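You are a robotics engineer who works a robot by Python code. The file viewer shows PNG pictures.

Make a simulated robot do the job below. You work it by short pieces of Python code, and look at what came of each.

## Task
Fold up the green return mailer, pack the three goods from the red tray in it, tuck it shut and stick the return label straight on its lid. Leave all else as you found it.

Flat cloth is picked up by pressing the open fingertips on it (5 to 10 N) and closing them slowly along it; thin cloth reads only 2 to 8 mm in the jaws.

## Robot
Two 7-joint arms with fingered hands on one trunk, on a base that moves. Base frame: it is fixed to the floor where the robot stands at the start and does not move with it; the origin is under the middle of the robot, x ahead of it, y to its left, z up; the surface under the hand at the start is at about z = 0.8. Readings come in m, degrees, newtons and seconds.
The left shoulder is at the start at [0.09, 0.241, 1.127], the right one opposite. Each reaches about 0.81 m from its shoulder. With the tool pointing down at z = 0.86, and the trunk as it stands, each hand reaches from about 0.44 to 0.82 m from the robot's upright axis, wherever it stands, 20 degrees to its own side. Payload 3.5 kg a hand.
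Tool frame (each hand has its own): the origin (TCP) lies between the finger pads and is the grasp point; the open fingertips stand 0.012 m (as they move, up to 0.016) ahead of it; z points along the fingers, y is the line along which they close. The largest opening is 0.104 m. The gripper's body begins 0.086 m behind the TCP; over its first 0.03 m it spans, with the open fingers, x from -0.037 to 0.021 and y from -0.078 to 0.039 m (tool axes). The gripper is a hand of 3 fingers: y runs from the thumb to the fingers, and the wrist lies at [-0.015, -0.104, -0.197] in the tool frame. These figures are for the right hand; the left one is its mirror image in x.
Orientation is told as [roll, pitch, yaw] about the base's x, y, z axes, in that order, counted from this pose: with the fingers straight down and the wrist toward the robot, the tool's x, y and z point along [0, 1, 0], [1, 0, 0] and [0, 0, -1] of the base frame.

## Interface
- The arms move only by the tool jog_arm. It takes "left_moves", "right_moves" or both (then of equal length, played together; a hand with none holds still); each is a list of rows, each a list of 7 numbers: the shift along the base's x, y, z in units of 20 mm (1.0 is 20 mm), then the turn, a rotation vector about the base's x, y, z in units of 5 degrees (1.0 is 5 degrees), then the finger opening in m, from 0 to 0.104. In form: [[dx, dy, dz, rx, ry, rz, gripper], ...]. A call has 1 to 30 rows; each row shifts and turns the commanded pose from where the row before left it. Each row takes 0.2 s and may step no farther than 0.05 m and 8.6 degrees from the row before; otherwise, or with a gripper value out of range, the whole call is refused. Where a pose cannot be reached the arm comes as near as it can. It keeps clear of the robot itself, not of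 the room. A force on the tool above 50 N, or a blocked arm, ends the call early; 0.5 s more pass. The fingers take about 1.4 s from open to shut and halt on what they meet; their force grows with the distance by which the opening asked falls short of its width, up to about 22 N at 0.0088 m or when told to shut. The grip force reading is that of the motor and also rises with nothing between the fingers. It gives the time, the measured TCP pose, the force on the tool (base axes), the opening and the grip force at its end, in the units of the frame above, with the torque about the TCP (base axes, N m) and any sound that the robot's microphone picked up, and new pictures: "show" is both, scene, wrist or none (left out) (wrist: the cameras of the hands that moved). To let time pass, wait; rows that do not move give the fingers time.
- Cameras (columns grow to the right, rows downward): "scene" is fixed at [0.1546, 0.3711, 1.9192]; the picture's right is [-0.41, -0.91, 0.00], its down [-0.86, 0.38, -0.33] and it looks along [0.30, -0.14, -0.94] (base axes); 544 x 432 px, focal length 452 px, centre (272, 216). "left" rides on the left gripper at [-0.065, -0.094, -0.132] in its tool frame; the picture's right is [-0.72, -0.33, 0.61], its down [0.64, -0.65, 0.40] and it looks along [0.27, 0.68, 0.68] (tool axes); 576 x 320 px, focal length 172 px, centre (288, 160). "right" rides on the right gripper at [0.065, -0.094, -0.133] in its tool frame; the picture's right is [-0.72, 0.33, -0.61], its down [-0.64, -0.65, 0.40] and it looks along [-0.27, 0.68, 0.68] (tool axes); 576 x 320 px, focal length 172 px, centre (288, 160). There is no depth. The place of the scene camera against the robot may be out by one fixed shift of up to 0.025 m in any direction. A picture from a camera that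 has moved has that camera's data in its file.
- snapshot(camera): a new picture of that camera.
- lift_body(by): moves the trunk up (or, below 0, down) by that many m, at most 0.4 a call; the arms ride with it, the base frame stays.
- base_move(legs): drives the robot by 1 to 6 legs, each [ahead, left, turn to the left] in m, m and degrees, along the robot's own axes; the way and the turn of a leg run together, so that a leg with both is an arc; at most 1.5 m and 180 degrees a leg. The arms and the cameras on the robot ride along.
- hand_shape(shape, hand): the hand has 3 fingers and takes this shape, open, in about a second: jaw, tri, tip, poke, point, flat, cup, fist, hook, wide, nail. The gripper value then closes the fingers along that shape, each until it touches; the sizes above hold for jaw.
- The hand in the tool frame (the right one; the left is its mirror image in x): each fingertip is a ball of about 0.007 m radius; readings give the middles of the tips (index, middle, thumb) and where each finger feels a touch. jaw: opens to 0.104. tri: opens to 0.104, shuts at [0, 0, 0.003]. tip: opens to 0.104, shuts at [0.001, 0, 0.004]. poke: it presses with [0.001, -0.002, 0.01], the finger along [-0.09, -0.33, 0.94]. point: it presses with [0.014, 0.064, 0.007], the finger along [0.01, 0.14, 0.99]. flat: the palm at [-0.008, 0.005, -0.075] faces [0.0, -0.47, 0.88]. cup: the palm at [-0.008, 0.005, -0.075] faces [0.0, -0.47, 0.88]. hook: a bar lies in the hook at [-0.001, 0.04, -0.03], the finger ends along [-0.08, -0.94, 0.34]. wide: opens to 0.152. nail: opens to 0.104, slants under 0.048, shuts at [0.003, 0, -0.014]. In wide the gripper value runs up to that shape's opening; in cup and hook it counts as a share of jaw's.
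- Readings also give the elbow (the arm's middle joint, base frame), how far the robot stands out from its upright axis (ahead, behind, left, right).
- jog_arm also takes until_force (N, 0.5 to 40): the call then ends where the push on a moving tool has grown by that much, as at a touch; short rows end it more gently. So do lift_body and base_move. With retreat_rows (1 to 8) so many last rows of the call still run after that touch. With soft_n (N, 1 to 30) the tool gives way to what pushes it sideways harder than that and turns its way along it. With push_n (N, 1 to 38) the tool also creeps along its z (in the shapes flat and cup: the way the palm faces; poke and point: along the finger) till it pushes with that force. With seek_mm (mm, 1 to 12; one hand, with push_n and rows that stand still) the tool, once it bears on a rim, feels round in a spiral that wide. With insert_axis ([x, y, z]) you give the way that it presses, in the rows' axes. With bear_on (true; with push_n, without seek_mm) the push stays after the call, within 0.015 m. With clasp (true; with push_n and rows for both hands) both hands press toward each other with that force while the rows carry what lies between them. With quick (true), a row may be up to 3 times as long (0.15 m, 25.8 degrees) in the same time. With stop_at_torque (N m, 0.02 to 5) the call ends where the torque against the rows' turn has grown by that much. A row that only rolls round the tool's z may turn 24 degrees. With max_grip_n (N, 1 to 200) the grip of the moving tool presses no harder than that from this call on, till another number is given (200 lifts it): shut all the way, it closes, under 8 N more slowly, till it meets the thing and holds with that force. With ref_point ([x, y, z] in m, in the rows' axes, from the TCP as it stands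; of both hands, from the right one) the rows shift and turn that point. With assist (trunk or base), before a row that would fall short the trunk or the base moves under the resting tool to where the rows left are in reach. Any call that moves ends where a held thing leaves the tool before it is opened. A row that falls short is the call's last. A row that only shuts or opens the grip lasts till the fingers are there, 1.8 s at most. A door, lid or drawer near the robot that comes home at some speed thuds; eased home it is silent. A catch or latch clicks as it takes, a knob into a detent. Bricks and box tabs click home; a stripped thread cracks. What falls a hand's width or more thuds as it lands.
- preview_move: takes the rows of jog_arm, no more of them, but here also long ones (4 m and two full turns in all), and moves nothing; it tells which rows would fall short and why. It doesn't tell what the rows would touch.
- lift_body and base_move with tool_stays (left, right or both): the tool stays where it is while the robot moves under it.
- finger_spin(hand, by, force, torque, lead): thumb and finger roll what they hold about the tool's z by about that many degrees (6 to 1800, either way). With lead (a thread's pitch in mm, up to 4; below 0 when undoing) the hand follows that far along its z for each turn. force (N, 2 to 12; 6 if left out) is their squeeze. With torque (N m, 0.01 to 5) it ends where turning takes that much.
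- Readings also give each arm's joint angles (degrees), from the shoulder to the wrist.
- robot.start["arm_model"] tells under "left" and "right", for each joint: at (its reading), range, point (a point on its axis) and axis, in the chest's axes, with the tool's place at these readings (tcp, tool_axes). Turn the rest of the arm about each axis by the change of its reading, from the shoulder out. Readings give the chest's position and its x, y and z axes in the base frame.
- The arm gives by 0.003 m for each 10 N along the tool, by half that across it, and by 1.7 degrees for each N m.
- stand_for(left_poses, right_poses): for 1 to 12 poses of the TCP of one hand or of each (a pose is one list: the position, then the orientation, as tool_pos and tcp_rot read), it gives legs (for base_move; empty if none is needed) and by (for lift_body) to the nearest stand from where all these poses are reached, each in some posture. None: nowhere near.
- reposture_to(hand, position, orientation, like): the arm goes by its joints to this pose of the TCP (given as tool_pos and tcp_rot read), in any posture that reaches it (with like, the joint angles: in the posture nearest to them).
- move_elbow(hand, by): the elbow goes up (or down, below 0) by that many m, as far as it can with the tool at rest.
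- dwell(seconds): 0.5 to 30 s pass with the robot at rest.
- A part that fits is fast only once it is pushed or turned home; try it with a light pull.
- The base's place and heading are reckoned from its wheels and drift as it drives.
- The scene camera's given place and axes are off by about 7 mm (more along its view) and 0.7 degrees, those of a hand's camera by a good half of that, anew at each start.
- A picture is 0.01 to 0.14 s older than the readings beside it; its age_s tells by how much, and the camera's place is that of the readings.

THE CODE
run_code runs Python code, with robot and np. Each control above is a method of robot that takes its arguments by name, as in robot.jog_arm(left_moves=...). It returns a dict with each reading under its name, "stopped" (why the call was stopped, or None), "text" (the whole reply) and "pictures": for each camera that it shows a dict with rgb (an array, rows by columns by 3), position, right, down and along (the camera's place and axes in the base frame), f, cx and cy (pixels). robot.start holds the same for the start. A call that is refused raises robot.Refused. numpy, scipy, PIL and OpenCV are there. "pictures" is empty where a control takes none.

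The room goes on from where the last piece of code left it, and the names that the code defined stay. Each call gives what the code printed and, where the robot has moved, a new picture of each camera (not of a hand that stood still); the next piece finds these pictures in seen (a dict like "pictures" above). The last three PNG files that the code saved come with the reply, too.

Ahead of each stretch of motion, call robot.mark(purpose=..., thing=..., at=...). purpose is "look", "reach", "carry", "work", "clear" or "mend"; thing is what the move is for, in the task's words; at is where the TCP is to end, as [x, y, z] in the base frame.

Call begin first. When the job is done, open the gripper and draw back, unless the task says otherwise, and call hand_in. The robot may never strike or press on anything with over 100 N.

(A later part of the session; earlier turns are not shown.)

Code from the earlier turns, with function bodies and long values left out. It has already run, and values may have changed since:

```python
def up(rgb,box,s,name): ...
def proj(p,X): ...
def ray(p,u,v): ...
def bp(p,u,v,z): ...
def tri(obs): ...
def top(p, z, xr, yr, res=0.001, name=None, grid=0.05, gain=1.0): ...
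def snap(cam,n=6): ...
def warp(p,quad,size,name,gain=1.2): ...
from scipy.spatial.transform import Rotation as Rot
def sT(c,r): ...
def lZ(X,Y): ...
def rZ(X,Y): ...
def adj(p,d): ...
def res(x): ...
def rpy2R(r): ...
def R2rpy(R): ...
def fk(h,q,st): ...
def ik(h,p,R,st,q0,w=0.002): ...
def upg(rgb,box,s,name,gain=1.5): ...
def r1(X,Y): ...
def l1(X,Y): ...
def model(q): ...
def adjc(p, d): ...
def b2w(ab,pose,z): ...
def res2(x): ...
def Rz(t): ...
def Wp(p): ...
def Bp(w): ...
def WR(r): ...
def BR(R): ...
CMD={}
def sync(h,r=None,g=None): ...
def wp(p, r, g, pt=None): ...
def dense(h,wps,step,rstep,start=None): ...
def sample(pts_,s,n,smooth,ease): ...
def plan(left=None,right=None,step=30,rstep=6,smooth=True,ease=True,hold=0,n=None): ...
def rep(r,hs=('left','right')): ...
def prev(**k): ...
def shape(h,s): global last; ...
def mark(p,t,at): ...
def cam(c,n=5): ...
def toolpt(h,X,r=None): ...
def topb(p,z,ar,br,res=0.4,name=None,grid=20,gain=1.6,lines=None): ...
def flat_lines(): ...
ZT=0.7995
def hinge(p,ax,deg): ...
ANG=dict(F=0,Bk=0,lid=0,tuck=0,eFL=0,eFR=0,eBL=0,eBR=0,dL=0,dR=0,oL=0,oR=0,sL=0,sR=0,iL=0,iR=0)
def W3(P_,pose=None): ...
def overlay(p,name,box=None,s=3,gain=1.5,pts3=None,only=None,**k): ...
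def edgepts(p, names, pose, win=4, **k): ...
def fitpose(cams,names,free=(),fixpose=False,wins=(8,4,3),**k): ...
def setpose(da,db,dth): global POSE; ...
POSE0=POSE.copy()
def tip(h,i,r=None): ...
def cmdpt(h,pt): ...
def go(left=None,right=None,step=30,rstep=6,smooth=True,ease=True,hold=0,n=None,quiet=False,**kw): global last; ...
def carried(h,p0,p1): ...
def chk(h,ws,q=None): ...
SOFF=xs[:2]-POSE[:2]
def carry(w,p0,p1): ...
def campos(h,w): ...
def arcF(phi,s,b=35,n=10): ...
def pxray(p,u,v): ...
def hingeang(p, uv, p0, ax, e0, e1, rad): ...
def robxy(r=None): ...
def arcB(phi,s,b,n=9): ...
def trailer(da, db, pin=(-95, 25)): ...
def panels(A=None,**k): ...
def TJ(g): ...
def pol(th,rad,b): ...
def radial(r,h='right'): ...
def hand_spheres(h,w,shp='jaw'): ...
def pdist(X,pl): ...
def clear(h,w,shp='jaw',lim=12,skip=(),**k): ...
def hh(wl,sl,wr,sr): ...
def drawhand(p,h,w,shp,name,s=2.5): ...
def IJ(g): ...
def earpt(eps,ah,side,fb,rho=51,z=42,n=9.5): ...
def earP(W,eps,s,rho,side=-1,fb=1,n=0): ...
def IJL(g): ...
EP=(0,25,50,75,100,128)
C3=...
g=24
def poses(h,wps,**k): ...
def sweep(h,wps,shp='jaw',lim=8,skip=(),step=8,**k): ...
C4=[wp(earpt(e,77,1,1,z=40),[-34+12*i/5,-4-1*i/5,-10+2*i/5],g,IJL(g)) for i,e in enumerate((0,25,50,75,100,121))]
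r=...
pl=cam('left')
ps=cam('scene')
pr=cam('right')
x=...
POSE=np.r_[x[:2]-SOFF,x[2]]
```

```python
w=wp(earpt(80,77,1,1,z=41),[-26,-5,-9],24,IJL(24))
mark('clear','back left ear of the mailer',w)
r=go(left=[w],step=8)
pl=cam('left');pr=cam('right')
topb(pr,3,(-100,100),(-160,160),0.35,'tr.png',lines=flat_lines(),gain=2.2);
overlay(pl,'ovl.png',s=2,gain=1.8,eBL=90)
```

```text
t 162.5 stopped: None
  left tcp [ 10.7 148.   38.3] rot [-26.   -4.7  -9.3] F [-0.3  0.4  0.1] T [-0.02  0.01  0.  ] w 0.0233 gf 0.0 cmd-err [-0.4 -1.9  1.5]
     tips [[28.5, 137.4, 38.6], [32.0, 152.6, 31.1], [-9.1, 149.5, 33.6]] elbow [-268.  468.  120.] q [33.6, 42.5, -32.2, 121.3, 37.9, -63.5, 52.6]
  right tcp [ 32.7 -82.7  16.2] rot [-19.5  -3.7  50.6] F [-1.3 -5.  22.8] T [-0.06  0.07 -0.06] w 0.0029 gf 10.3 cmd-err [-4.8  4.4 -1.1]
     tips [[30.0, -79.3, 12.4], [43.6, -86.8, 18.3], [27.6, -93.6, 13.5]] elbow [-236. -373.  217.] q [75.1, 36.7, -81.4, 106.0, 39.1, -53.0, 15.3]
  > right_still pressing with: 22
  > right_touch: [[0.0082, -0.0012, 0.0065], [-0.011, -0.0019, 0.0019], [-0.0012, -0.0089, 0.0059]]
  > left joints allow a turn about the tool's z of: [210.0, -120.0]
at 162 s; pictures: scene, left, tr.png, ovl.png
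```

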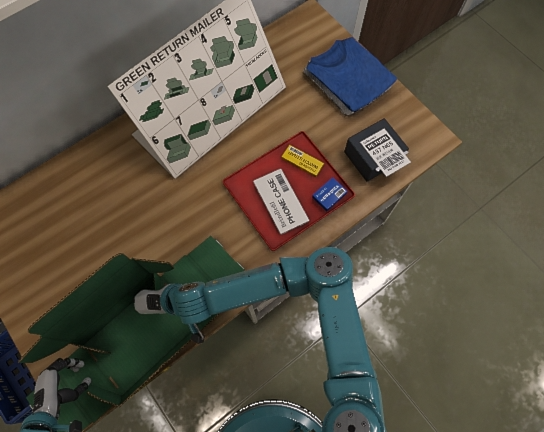

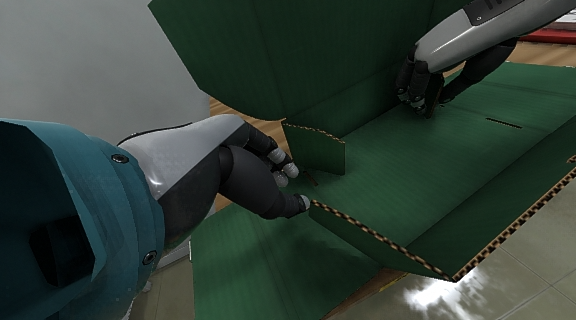

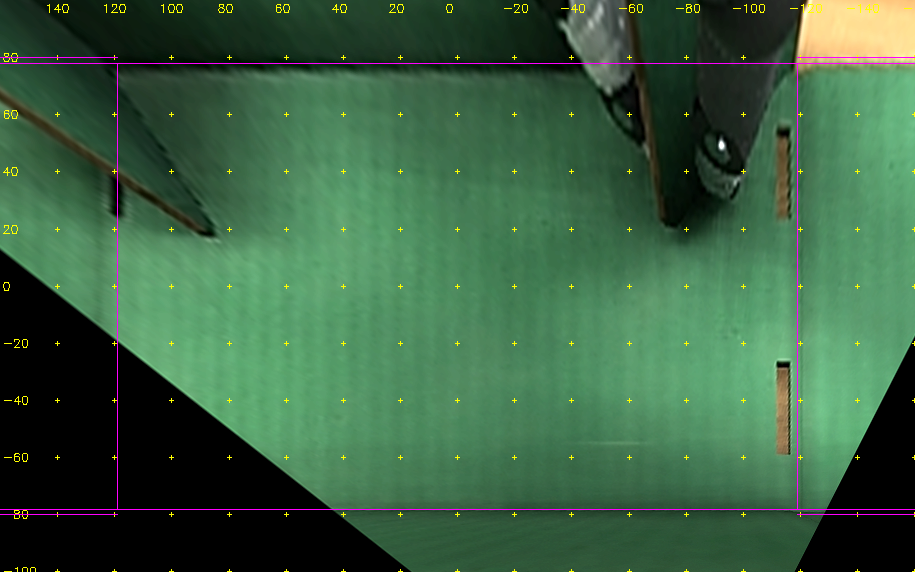

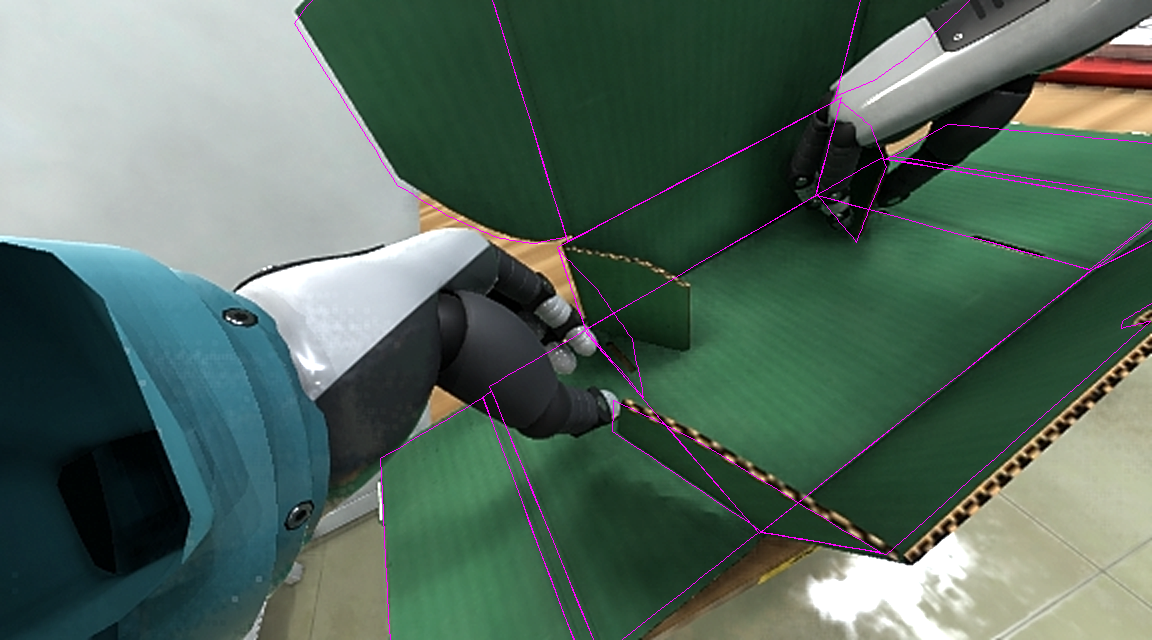

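```python
def B0toB(a,b):
    w=np.r_[POSE0[:2],0]+Rz(POSE0[2])@np.array([a,b,0])/1000;w[2]=ZT;return Bp(w)
print('table left edge',[np.round(B0toB(a,325)[:2]) for a in(-178,-100,0,50)],'front',[np.round(B0toB(-178,b)[:2]) for b in(325,200,0,-200)])
ANG.update(eBL=118)
def MJL(g): return [11,g/2+7.5,4]
g=50
D0=[wp((30,128,72),[-16,-6,-35],40,MJL(40)),wp((36,84,84),[-6,-6,-68],g,MJL(g)),wp((37,68,66),[-3,-5,-78],g,MJL(g)),wp((37,70,47),[-3,-5,-80],g,MJL(g))]
D1=[wp((29,102,47),[-3,-5,-80],g,MJL(g))]
D2=[wp((28,94,54),[-3,-5,-80],g,MJL(g)),wp((26,98,92),[-3,-10,-78],56,MJL(56)),wp((26,170,100),[-3,-25,-74],80,MJL(80)),wp((28,285,45),[0,-45,-68],104,MJL(104)),wp((32,300,-8),[0,-52,-68],104,MJL(104))]
chk('left',D0+D1+D2)
print(sweep('left',D0))
print([clear('left',w,eBL=98) for w in D1+D2],[hh(w,'jaw',CMD['right'],'jaw') for w in D0])
```

```text
table left edge [array([-74., 263.]), array([  4., 254.]), array([103., 243.]), array([153., 237.])] front [array([-74., 263.]), array([-88., 139.]), array([-110.,  -60.]), array([-133., -259.])]
left [  2. 136.  76.] [-16.  -6. -35.] q [ 46.  43. -36. 118.  58. -68.  25.] err 0.0 elbow [-228.  464.  152.] wrist [-60. 263. 249.]
left [ 14. 111.  86.] [ -6.  -6. -68.] q [ 58.  36. -40. 103.  75. -74. -14.] err 0.0 elbow [-183.  425.  167.] wrist [  0. 239. 268.]
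left [20. 98. 68.] [ -3.  -5. -78.] q [ 59.  32. -43.  96.  77. -76. -27.] err 0.0 elbow [-172.  405.  166.] wrist [ 19. 222. 254.]
left [ 21. 100.  49.] [ -3.  -5. -80.] q [ 58.  32. -43.  94.  78. -75. -31.] err 0.0 elbow [-176.  404.  161.] wrist [ 25. 224. 235.]
left [ 13. 132.  49.] [ -3.  -5. -80.] q [ 56.  37. -41.  97.  81. -75. -33.] err 0.0 elbow [-190.  430.  162.] wrist [ 17. 256. 235.]
left [ 12. 124.  56.] [ -3.  -5. -80.] q [ 57.  36. -41.  98.  80. -75. -32.] err 0.0 elbow [-186.  425.  163.] wrist [ 16. 248. 242.]
left [  8. 131.  90.] [ -3. -10. -78.] q [ 55.  39. -37. 102.  84. -74. -29.] err 0.0 elbow [-194.  441.  168.] wrist [  4. 270. 265.]
left [  3. 210.  84.] [ -3. -25. -74.] q [ 33.  46. -14. 103.  99. -68. -48.] err 0.0 elbow [-271.  486.  139.] wrist [-21. 388. 218.]
left [  1. 323.   6.] [  0. -45. -68.] q [ 14.  38.   9.  79. 119. -76. -88.] err 0.0 elbow [-338.  471.   96.] wrist [-65. 526.  71.]
left [  7. 333. -52.] [ -0. -52. -68.] q [  23.   33.    8.   53.  121.  -87. -106.] err 0.0 elbow [-303.  443.   87.] wrist [-61. 542. -13.]
{'eFL': (-1, 43, [8.0, 145.0, 46.0]), 'eBL': (3, 32, [8.0, 120.0, 85.0])}
[{'eBL': (0, 32)}, {'eBL': (8, 32)}, {}, {}, {'table': (-47, 43)}, {'iL': (9, 23), 'table': (-110, 43)}] [137, 96, 77, 78]
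at 162 s; pictures: none, as the robot has not moved
```

```python
D0[0]=wp((34,128,76),[-16,-6,-28],36,MJL(36));D0[1]=wp((37,84,87),[-6,-6,-68],g,MJL(g))
mark('reach','back left ear of the mailer',D0[-1])
r=go(left=D0,step=18,rstep=7.5,quiet=True);print(r['stopped'],r['left_contact_force'])
mark('work','line the back left ear up with the side crease',D1[-1])
r=go(left=D1,step=9)
pl=cam('left');pr=cam('right')
topb(pr,3,(-100,100),(-160,160),0.35,'tr.png',lines=flat_lines(),gain=2.2);
overlay(pl,'ovl.png',s=2,gain=1.8,eBL=98)
```

```text
Traceback (most recent call last):
  File "code91", line 4, in <module>
    r=go(left=D0,step=18,rstep=7.5,quiet=True);print(r['stopped'],r['left_contact_force'])
  File "code25", line 8, in go
    r=robot.jog_arm(**{k:v[i:i+30] for k,v in m.items()},**kw);last=r;LOG.append(r)
Refused: row 5 steps farther than a row can; nothing moved
at 162 s; pictures: scene
```

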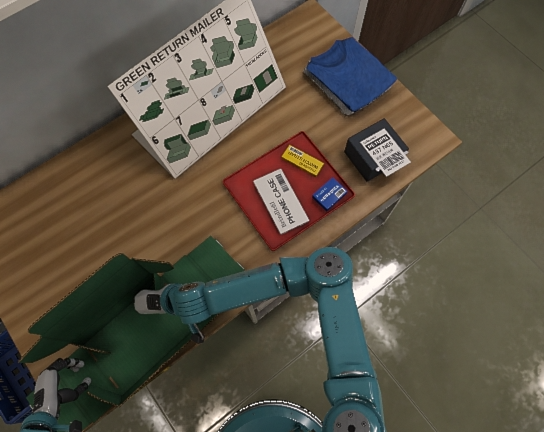

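```python
mark('reach','back left ear of the mailer',D0[-1])
r=go(left=D0,step=18,rstep=6.5,quiet=True);print(r['stopped'],r['left_contact_force'])
mark('work','line the back left ear up with the side crease',D1[-1])
r=go(left=D1,step=9)
pl=cam('left');pr=cam('right')
topb(pr,3,(-100,100),(-160,160),0.35,'tr.png',lines=flat_lines(),gain=2.2);
overlay(pl,'ovl.png',s=2,gain=1.8,eBL=98)
```

```text
None [-0.4, 0.1, 0.1]
t 166.7 stopped: None
  left tcp [ 11.6 134.7  48.1] rot [ -3.3  -4.9 -79.8] F [-0.8 -1.1 -0.1] T [-0.03  0.   -0.02] w 0.0505 gf 0.2 cmd-err [ 1.1 -2.3  0.6]
     tips [[11.4, 101.0, 47.7], [27.5, 104.1, 47.1], [5.6, 166.4, 42.0]] elbow [-186.  437.  170.] q [57.4, 38.2, -44.0, 96.9, 82.9, -72.8, -32.8]
  right tcp [ 32.7 -82.6  16.2] rot [-19.5  -3.8  50.7] F [-0.7 -5.5 23.1] T [-0.06  0.05 -0.1 ] w 0.0029 gf 10.4 cmd-err [-4.8  4.3 -1.1]
     tips [[30.0, -79.2, 12.4], [43.6, -86.6, 18.3], [27.7, -93.5, 13.5]] elbow [-236. -373.  217.] q [75.1, 36.7, -81.4, 106.0, 39.0, -53.0, 15.3]
  > left_touch: [[-0.0054, 0.0267, 0.0035], [0.0114, 0.026, 0.0031], -]
  > right_still pressing with: 22
  > right_touch: [[0.0084, -0.0015, 0.0074], [-0.0103, -0.002, 0.0024], [-0.0007, -0.0083, 0.0049]]
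  > left joints allow a turn about the tool's z of: [140.0, -180.0]
at 167 s; pictures: scene, left, tr.png, ovl.png
```

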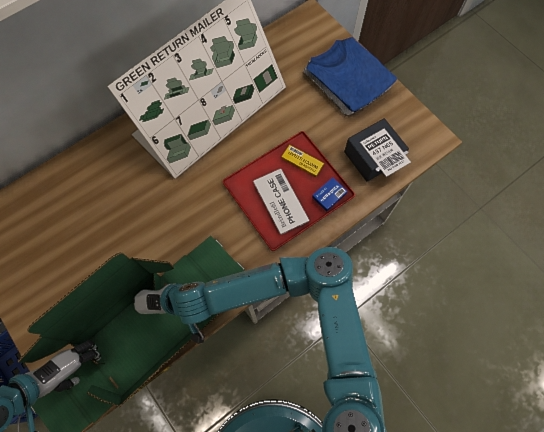

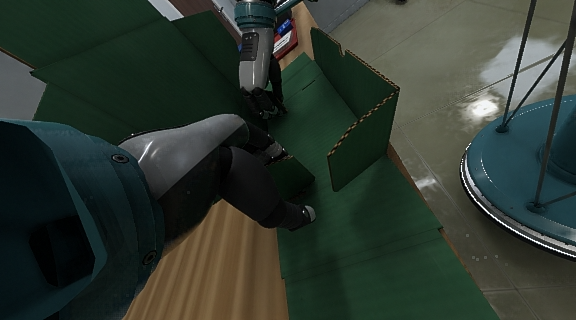

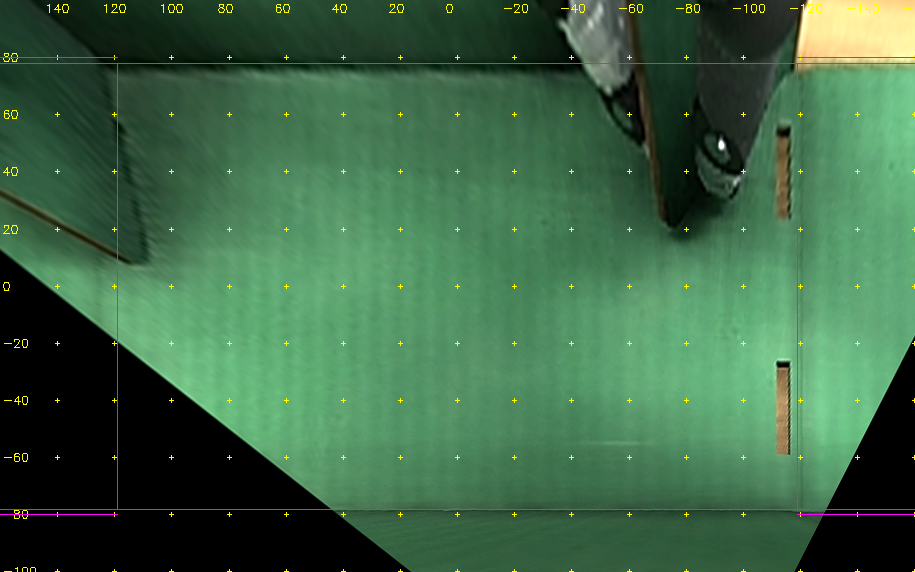

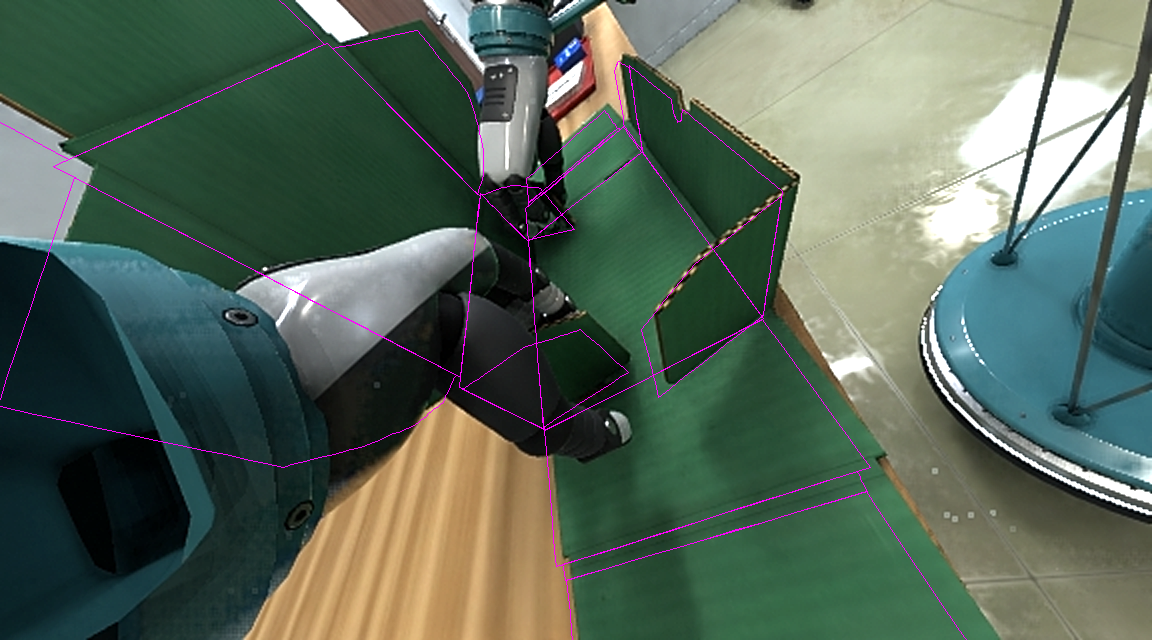

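```python
ANG.update(eBL=98,eFL=68)
mark('reach','left side panel of the mailer',D2[-1])
r=go(left=D2,step=32,rstep=6.5,quiet=None)
pl=cam('left');pr=cam('right');ps=cam('scene')
overlay(pl,'ovl.png',s=2,gain=1.8,pts3=[B0toB(-178,325),B0toB(-100,325),B0toB(0,325)])
topb(pr,3,(-100,100),(-160,160),0.35,'tr.png',lines=flat_lines(),gain=2.2);
overlay(ps,'ov.png',box=(0,230,240,432),s=4)
```

```text
t 169.9 stopped: None
  left tcp [  5.4 335.  -52.9] rot [ -0.3 -51.7 -67.7] F [-0.9  0.4  0.4] T [-0.04 -0.01 -0.02] w 0.101 gf 0.0 cmd-err [ 1.5 -2.2  0.5]
     tips [[14.2, 298.1, -10.5], [30.1, 301.9, -9.8], [-8.3, 367.6, -101.8]] elbow [-308.  461.   98.] q [22.2, 38.0, -2.6, 54.1, 131.6, -82.3, -108.6]
  > right_still pressing with: 22
  > right_touch: [[0.0083, -0.0006, 0.0066], [-0.0111, -0.0028, 0.0013], [-0.001, -0.0078, 0.0049]]
  > left joints allow a turn about the tool's z of: [80.0, -100.0]
at 170 s; pictures: scene, left, ovl.png, tr.png, ov.png
```

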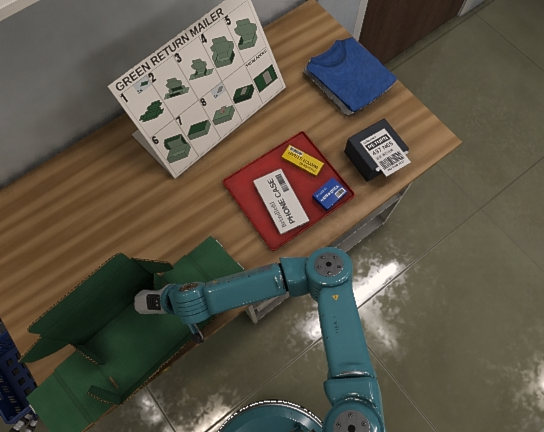

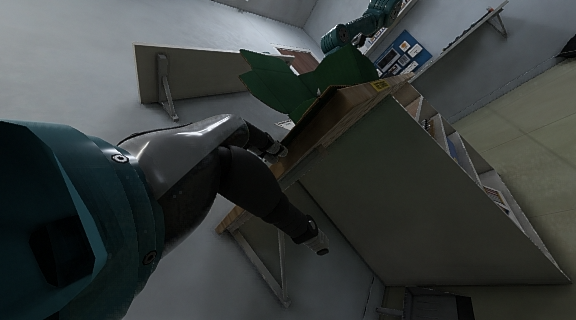

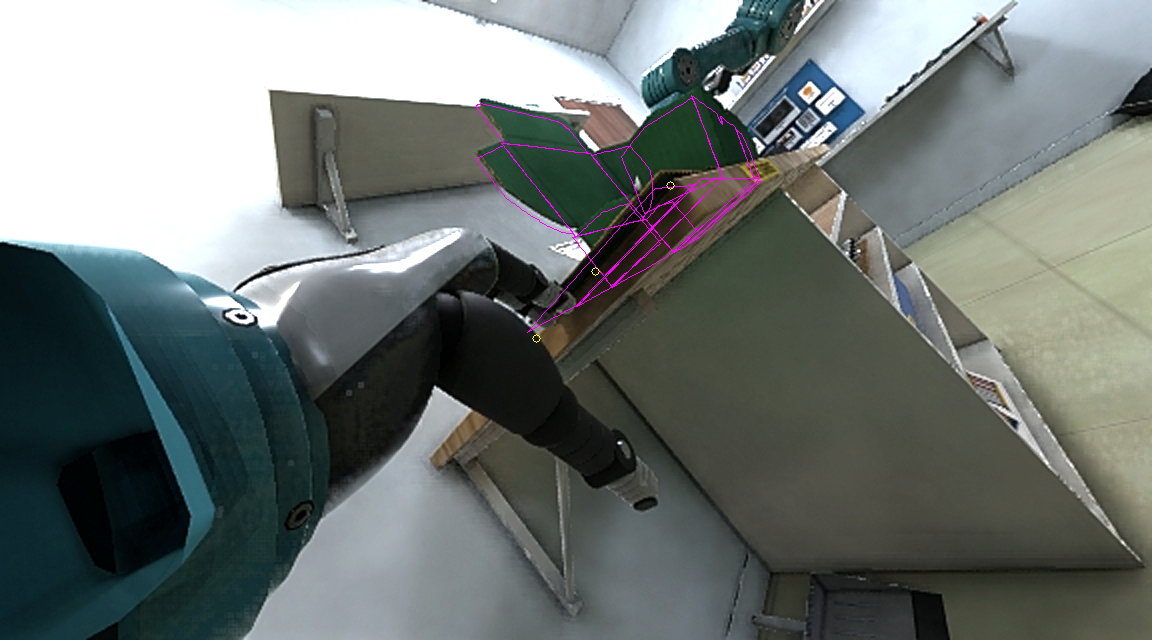

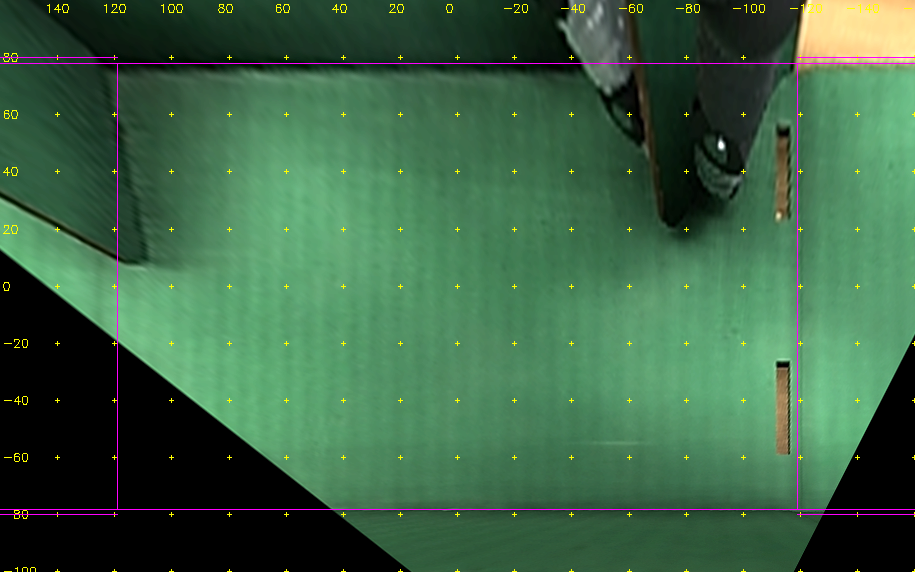

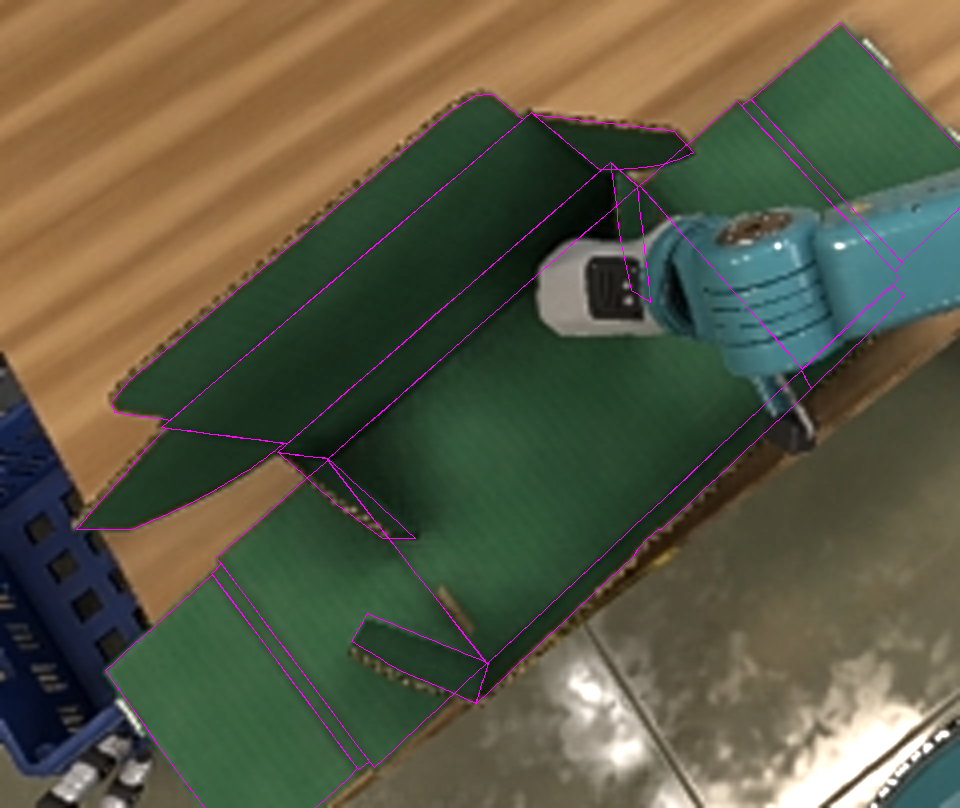

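```python
def sidetip(phi,r,a=14,side=1,n=9):
    p=np.radians(phi);return [a,side*(119+r*np.cos(p)+n*np.sin(p)),1.5+r*np.sin(p)-n*np.cos(p)]
IL=[-6,58,3]
S0=[wp((13,264,-12),[0,-52,-68],104,IL)]
S1=[wp((13,263,14),[0,-52,-68],104,IL),wp(sidetip(20,140,13),[0,-52,-70],104,IL),wp(sidetip(38,137,13),[0,-52,-73],104,IL),wp(sidetip(55,135,13),[0,-52,-76],104,IL)]
chk('left',S0+S1)
for w,ph in zip(S1,(9,20,38,55)): print(clear('left',w,oL=ph),np.round(Bp(w[0]+w[1]@np.array([0,-60,2])/1000)))
mark('reach','left side panel of the mailer',S0[-1])
r=go(left=S0,step=12,quiet=None)
if np.linalg.norm(r['left_contact_force'])<2.5:
    mark('work','fold the left side wall up',S1[-1])
    r=go(left=S1,step=16)
pl=cam('left');pr=cam('right');ps=cam('scene')
overlay(pl,'ovl.png',s=2,gain=1.8,oL=55);overlay(pr,'ovr.png',s=2,gain=1.8,oL=55)
overlay(ps,'ov.png',box=(0,290,150,432),s=6,oL=55)
```

```text
left [  4. 302. -56.] [ -0. -52. -68.] q [  20.   36.   -3.   60.  131.  -77. -108.] err 0.0 elbow [-317.  453.   89.] wrist [-64. 511. -17.]
left [  4. 301. -30.] [ -0. -52. -68.] q [  17.   38.   -2.   68.  131.  -74. -103.] err 0.0 elbow [-327.  464.   93.] wrist [-64. 510.   9.]
left [  6. 291.  -3.] [  0. -52. -70.] q [ 17.  39.  -2.  73. 131. -73. -99.] err 0.0 elbow [-326.  471.   99.] wrist [-55. 503.  36.]
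left [  8. 271.  35.] [  0. -52. -73.] q [ 19.  41.  -3.  80. 131. -71. -92.] err 0.0 elbow [-320.  477.  106.] wrist [-42. 485.  74.]
left [ 10. 242.  63.] [  0. -52. -76.] q [ 22.  41.  -6.  85. 130. -69. -87.] err 0.0 elbow [-308.  476.  110.] wrist [-29. 459. 102.]
{'iL': (-4, 21), 'table': (-87, 43)} [ -9. 333. -78.]
{'iL': (-2, 21), 'table': (-60, 43)} [ -6. 325. -51.]
{'iL': (-1, 23), 'table': (-22, 43)} [ -3. 304. -14.]
{'iL': (-2, 23), 'table': (6, 43)} [  1. 277.  15.]
t 171.0 stopped: None
  left tcp [  2.9 310.6 -54.1] rot [ -1.1 -53.  -66.2] F [-1.2 16.7  1.3] T [-0.95 -0.08  0.37] w 0.0996 gf 0.0 cmd-err [ 1.4 -9.1 -1.8]
     tips [[12.3, 275.0, -10.8], [30.4, 282.9, -13.5], [-10.7, 341.4, -102.6]] elbow [-321.  458.   89.] q [19.1, 36.6, -3.5, 59.6, 133.2, -77.2, -108.2]
  > left_touch: [-, [0.0112, 0.0643, -0.0055], -]
  > right_still pressing with: 22
  > right_touch: [[0.0065, -0.0003, 0.006], -, [-0.0006, -0.0086, 0.0058]]
  > left joints allow a turn about the tool's z of: [80.0, -100.0]
at 171 s; pictures: scene, left, ovl.png, ovr.png, ov.png
```

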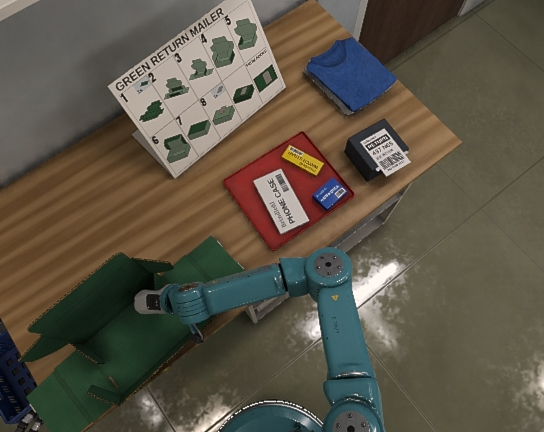

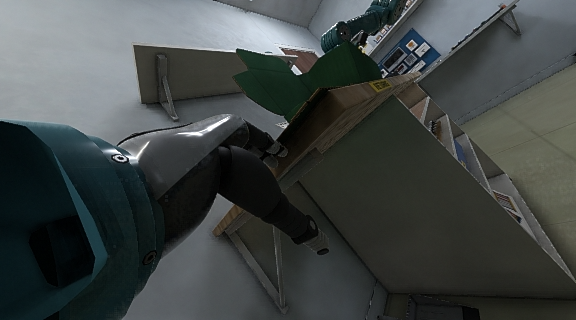

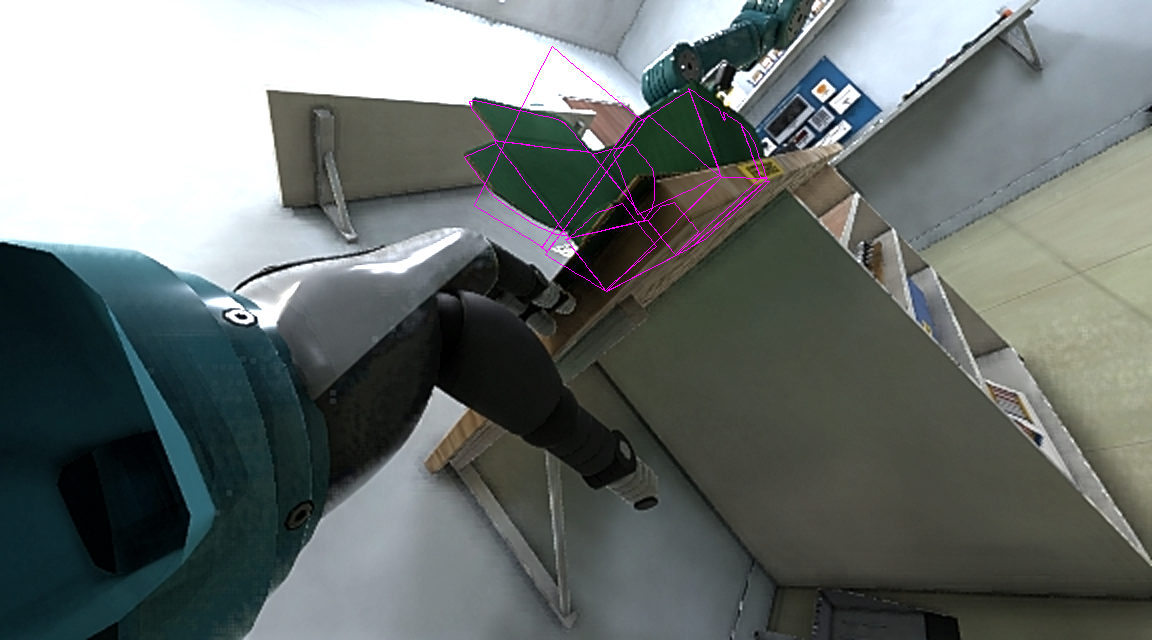

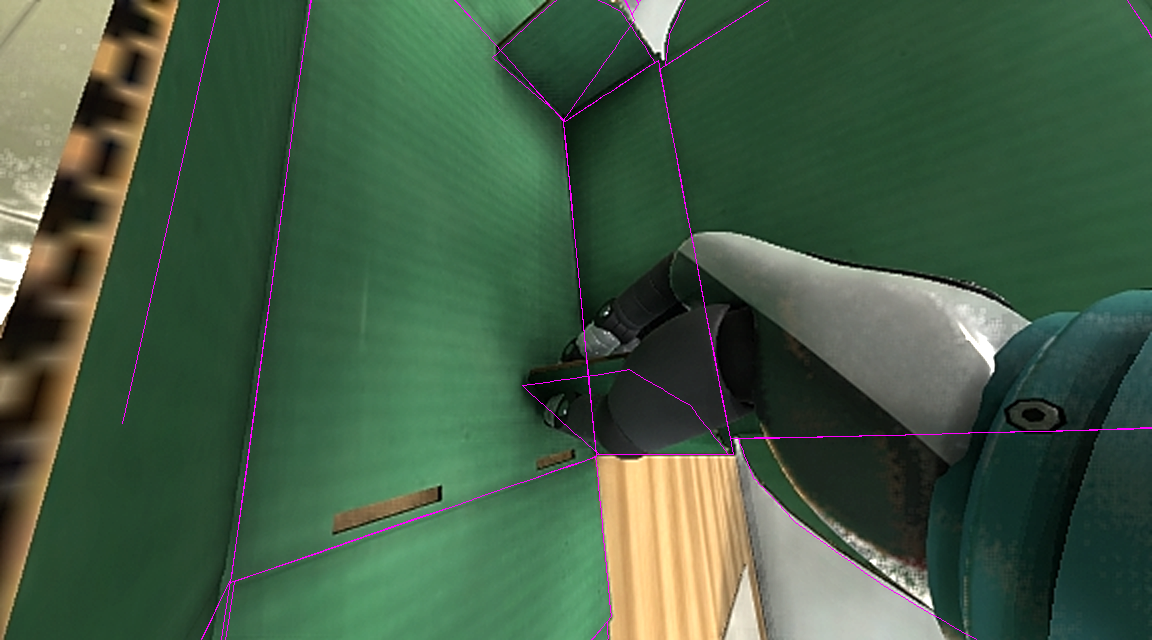

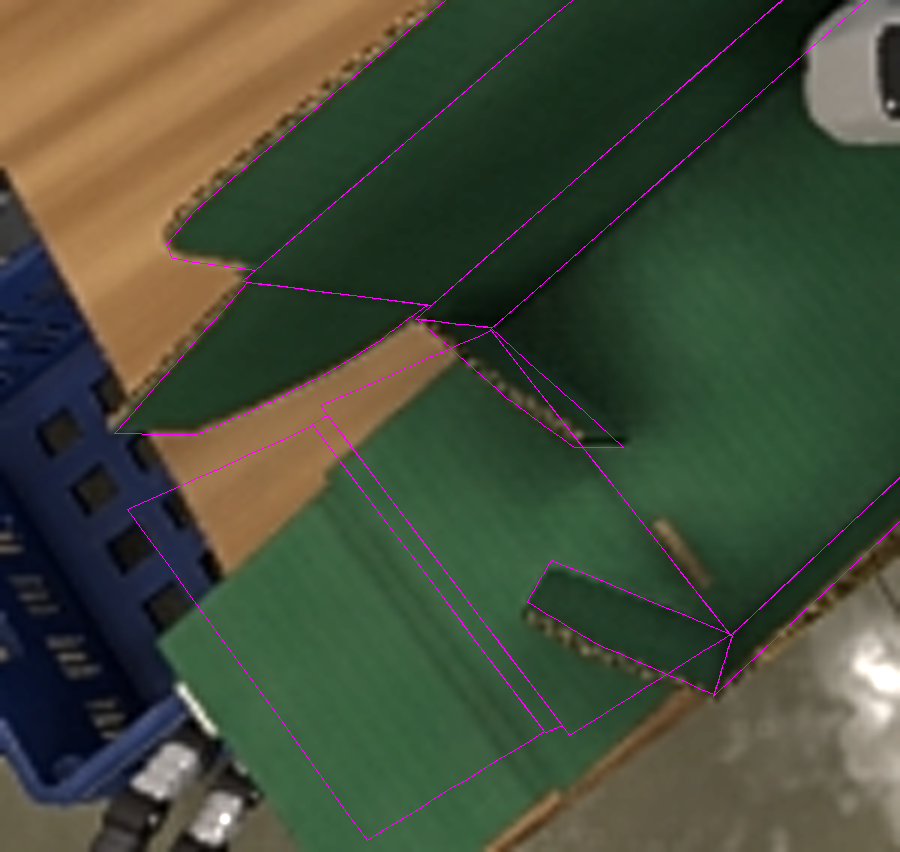

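```python
x=fitpose([ps],['lid','tuck','dL','dR','Bk','iR','oR','iL','oL'],free=('Bk',),fixpose=False,wins=(6,4,3))
POSE=np.r_[x[:2]-SOFF,x[2]];ANG.update(Bk=float(x[3]))
print([np.round(B0toB(a,325)[:2]) for a in(-100,0)])
S0=[wp((9,279,-18),[0,-53,-68],104,IL),wp((3,275,-28),[0,-55,-68],104,IL),wp((2,265,-28),[0,-55,-68],104,IL)]
S1=[wp((2,264,-5),[0,-55,-68],104,IL),wp((2,262,13),[0,-55,-68],104,IL),wp(sidetip(19,138,4),[0,-55,-70],104,IL),wp(sidetip(38,135,6),[0,-53,-73],104,IL),wp(sidetip(55,134,8),[0,-52,-76],104,IL)]
chk('left',S0[-1:]+S1)
mark('mend','fingers under the left side panel',S0[-1])
r=go(left=S0,step=8,quiet=None)
if np.linalg.norm(r['left_contact_force'])<2.5:
    mark('work','fold the left side wall up',S1[-1])
    r=go(left=S1,step=16)
pl=cam('left');pr=cam('right');ps=cam('scene')
overlay(pl,'ovl.png',s=2,gain=1.8,oL=55);overlay(pr,'ovr.png',s=2,gain=1.8,oL=55)
overlay(ps,'ov.png',box=(0,290,150,432),s=6,oL=55)
```

```text
n [114] rms 0.76 shift [-0.2 -1.4] turn -0.25 {'Bk': np.float64(92.3)}
[array([  2., 254.]), array([101., 244.])]
left [ -6. 300. -74.] [ -0. -55. -68.] q [  21.   34.   -5.   53.  133.  -81. -114.] err 0.0 elbow [-313.  444.   84.] wrist [-75. 511. -46.]
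left [ -6. 299. -51.] [ -0. -55. -68.] q [  18.   35.   -3.   61.  134.  -78. -109.] err 0.0 elbow [-326.  454.   87.] wrist [-75. 510. -23.]
left [ -6. 297. -33.] [ -0. -55. -68.] q [  16.   37.   -2.   67.  134.  -76. -106.] err 0.0 elbow [-334.  461.   89.] wrist [-75. 508.  -5.]
left [ -3. 288.  -8.] [  0. -55. -70.] q [  16.   38.   -3.   71.  134.  -74. -102.] err 0.0 elbow [-332.  467.   94.] wrist [-64. 501.  20.]
left [  1. 268.  33.] [  0. -53. -73.] q [ 18.  42.  -4.  81. 133. -70. -94.] err 0.0 elbow [-326.  479.  106.] wrist [-49. 483.  68.]
left [  5. 242.  62.] [  0. -52. -76.] q [ 21.  42.  -7.  86. 131. -68. -87.] err 0.0 elbow [-313.  480.  112.] wrist [-34. 458. 101.]
t 172.4 stopped: None
  left tcp [ -7.6 301.8 -74.2] rot [ -0.1 -54.5 -68.1] F [-0.7 -0.3 -0.3] T [-0.04  0.01 -0.02] w 0.0979 gf 0.0 cmd-err [ 1.8 -1.4  0.4]
     tips [[0.1, 266.8, -30.0], [16.6, 270.6, -28.3], [-19.5, 332.6, -124.5]] elbow [-312.  444.   85.] q [21.2, 33.8, -4.0, 52.7, 132.4, -81.9, -113.2]
  > right_still pressing with: 22
  > right_touch: [[0.0085, -0.0009, 0.0072], [-0.0109, -0.0027, 0.0019], [-0.0019, -0.0094, 0.0063]]
  > left joints allow a turn about the tool's z of: [70.0, -100.0]
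t 174.9 stopped: None
  left tcp [  2.4 243.5  61.8] rot [ -0.1 -51.8 -75.9] F [-0.6  1.2 -1.8] T [ 0.01 -0.    0.02] w 0.0966 gf 0.1 cmd-err [ 2.2 -1.9  0.4]
     tips [[5.8, 205.8, 104.3], [22.7, 207.2, 105.8], [-5.7, 277.9, 13.1]] elbow [-313.  480.  112.] q [21.3, 43.0, -7.0, 85.6, 131.3, -68.0, -87.1]
  right tcp [ 32.6 -82.3  16.1] rot [-19.6  -3.7  50.8] F [-2.  -5.7 22.7] T [-0.06  0.16 -0.08] w 0.0023 gf 9.9 cmd-err [-5.1  4.5 -1. ]
     tips [[29.9, -78.9, 12.3], [43.5, -86.4, 18.2], [27.6, -93.3, 13.4]] elbow [-234. -370.  215.] q [75.2, 36.7, -81.4, 106.0, 39.1, -53.0, 15.2]
  > left_touch: [[-0.0107, 0.0635, 0.0089], -, -]
  > right_still pressing with: 22
  > right_touch: [[0.0086, -0.0012, 0.0073], [-0.0113, -0.0026, 0.0019], [-0.0015, -0.0084, 0.0061]]
  > left joints allow a turn about the tool's z of: [120.0, -60.0]
at 175 s; pictures: scene, left, ovl.png, ovr.png, ov.png
```

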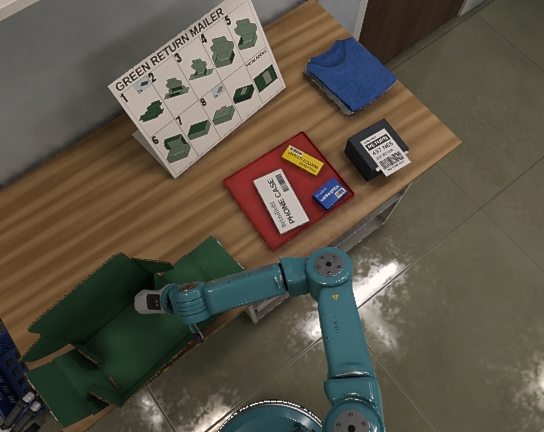

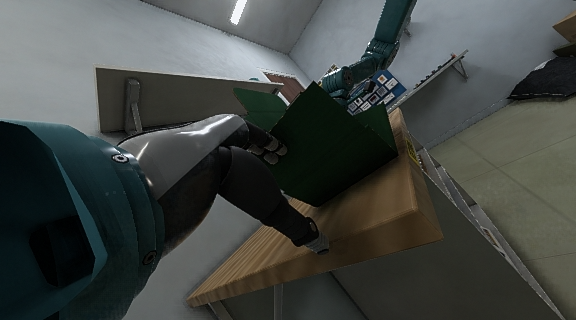

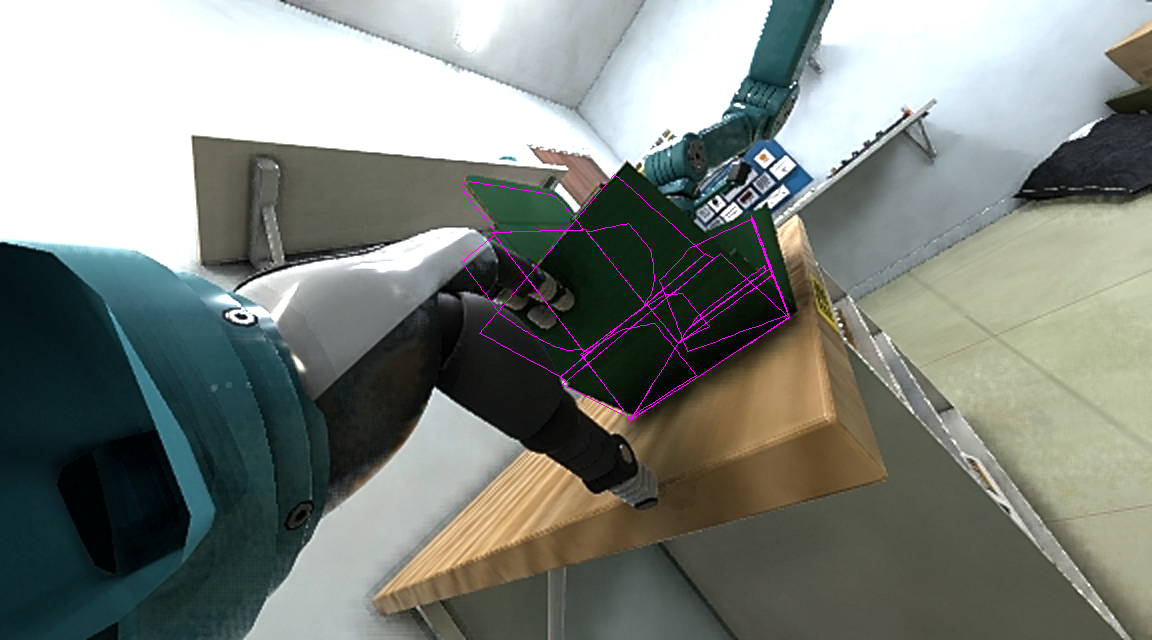

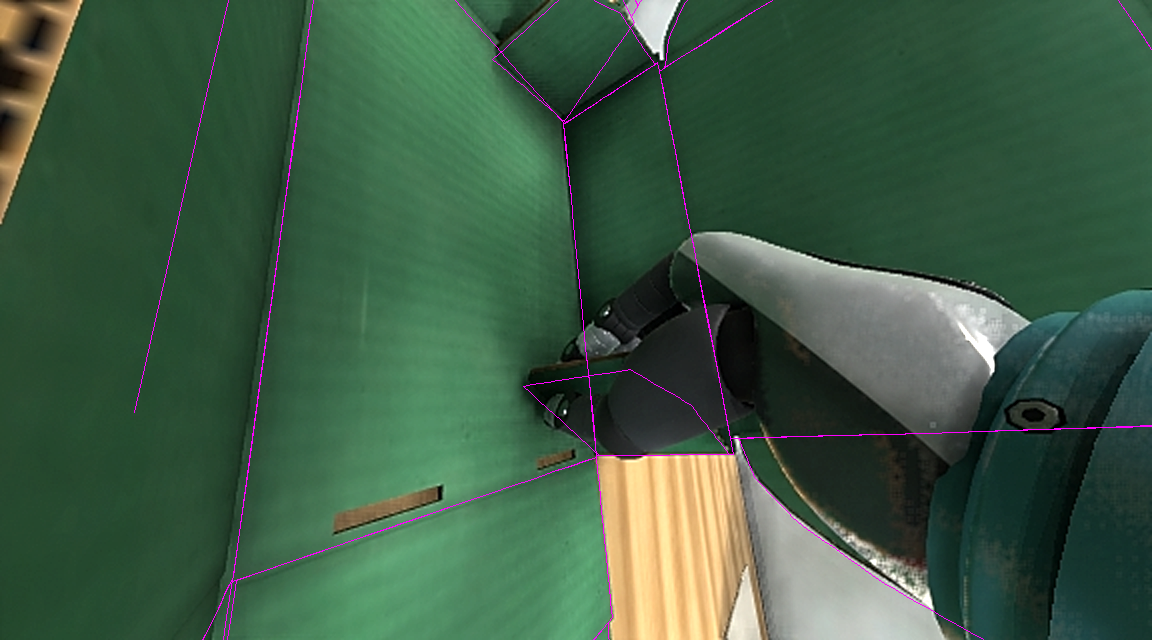

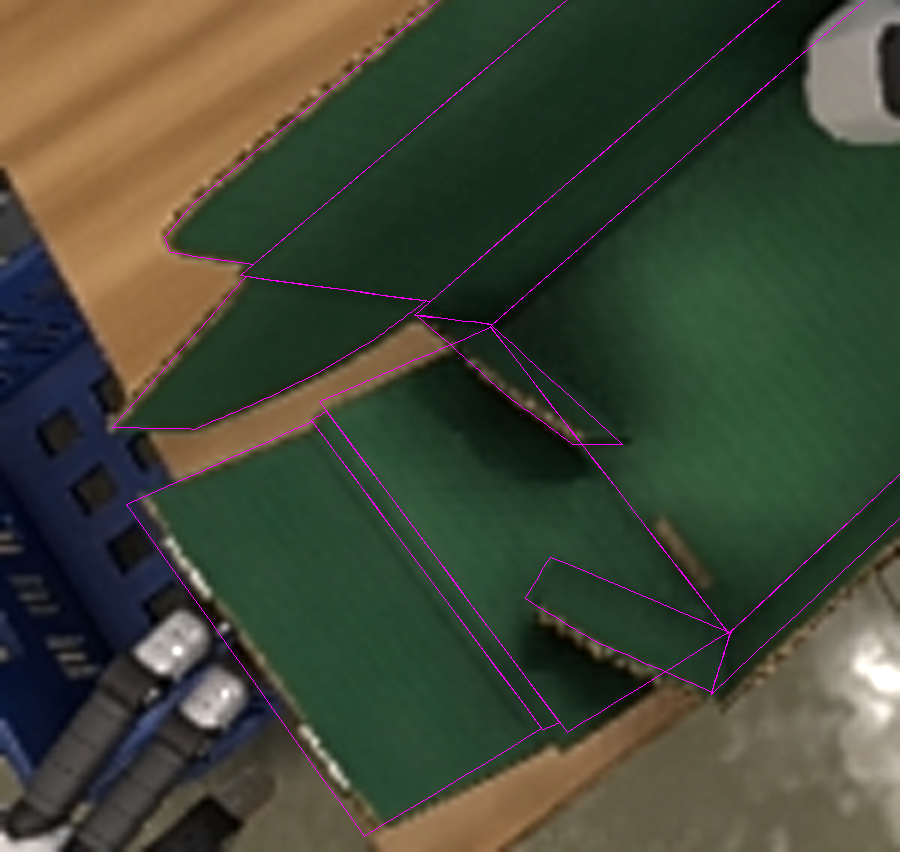

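```python
S2=[wp(sidetip(68,135,9),[0,-52,-78],104,IL),wp(sidetip(80,136,9),[0,-52,-80],104,IL)]
mark('work','fold the left side wall up',S2[-1])
r=go(left=S2,step=8,until_force=4)
pl=cam('left');pr=cam('right');ps=cam('scene')
overlay(pl,'ovl.png',s=2,gain=1.8,oL=78)
overlay(ps,'ov.png',box=(0,290,150,432),s=6,oL=78)
```

```text
t 177.9 stopped: None
  left tcp [  6.9 191.2  90.2] rot [ -0.3 -52.  -79.7] F [ 0.3  0.8 -0.8] T [-0.03  0.04  0.02] w 0.1029 gf 0.1 cmd-err [ 1.4 -1.2 -0.2]
     tips [[7.5, 152.5, 131.5], [24.8, 153.8, 134.3], [1.1, 225.9, 41.4]] elbow [-290.  471.  109.] q [27.8, 41.2, -13.2, 90.2, 128.3, -64.4, -80.7]
  right tcp [ 32.7 -82.2  16.1] rot [-19.5  -3.7  50.8] F [-0.8 -5.1 22.8] T [-0.02  0.12 -0.1 ] w 0.0023 gf 10.1 cmd-err [-5.1  4.4 -1. ]
     tips [[30.0, -78.8, 12.3], [43.6, -86.3, 18.2], [27.6, -93.2, 13.4]] elbow [-234. -370.  215.] q [75.2, 36.8, -81.4, 106.1, 39.1, -53.1, 15.2]
  > left_touch: [[-0.0091, 0.0624, 0.0076], -, -]
  > right_still pressing with: 22
  > right_touch: [[0.0079, -0.0012, 0.0062], [-0.0106, -0.0035, 0.0018], [-0.0009, -0.0096, 0.006]]
  > left joints allow a turn about the tool's z of: [120.0, -50.0]
at 178 s; pictures: scene, left, ovl.png, ov.png
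```

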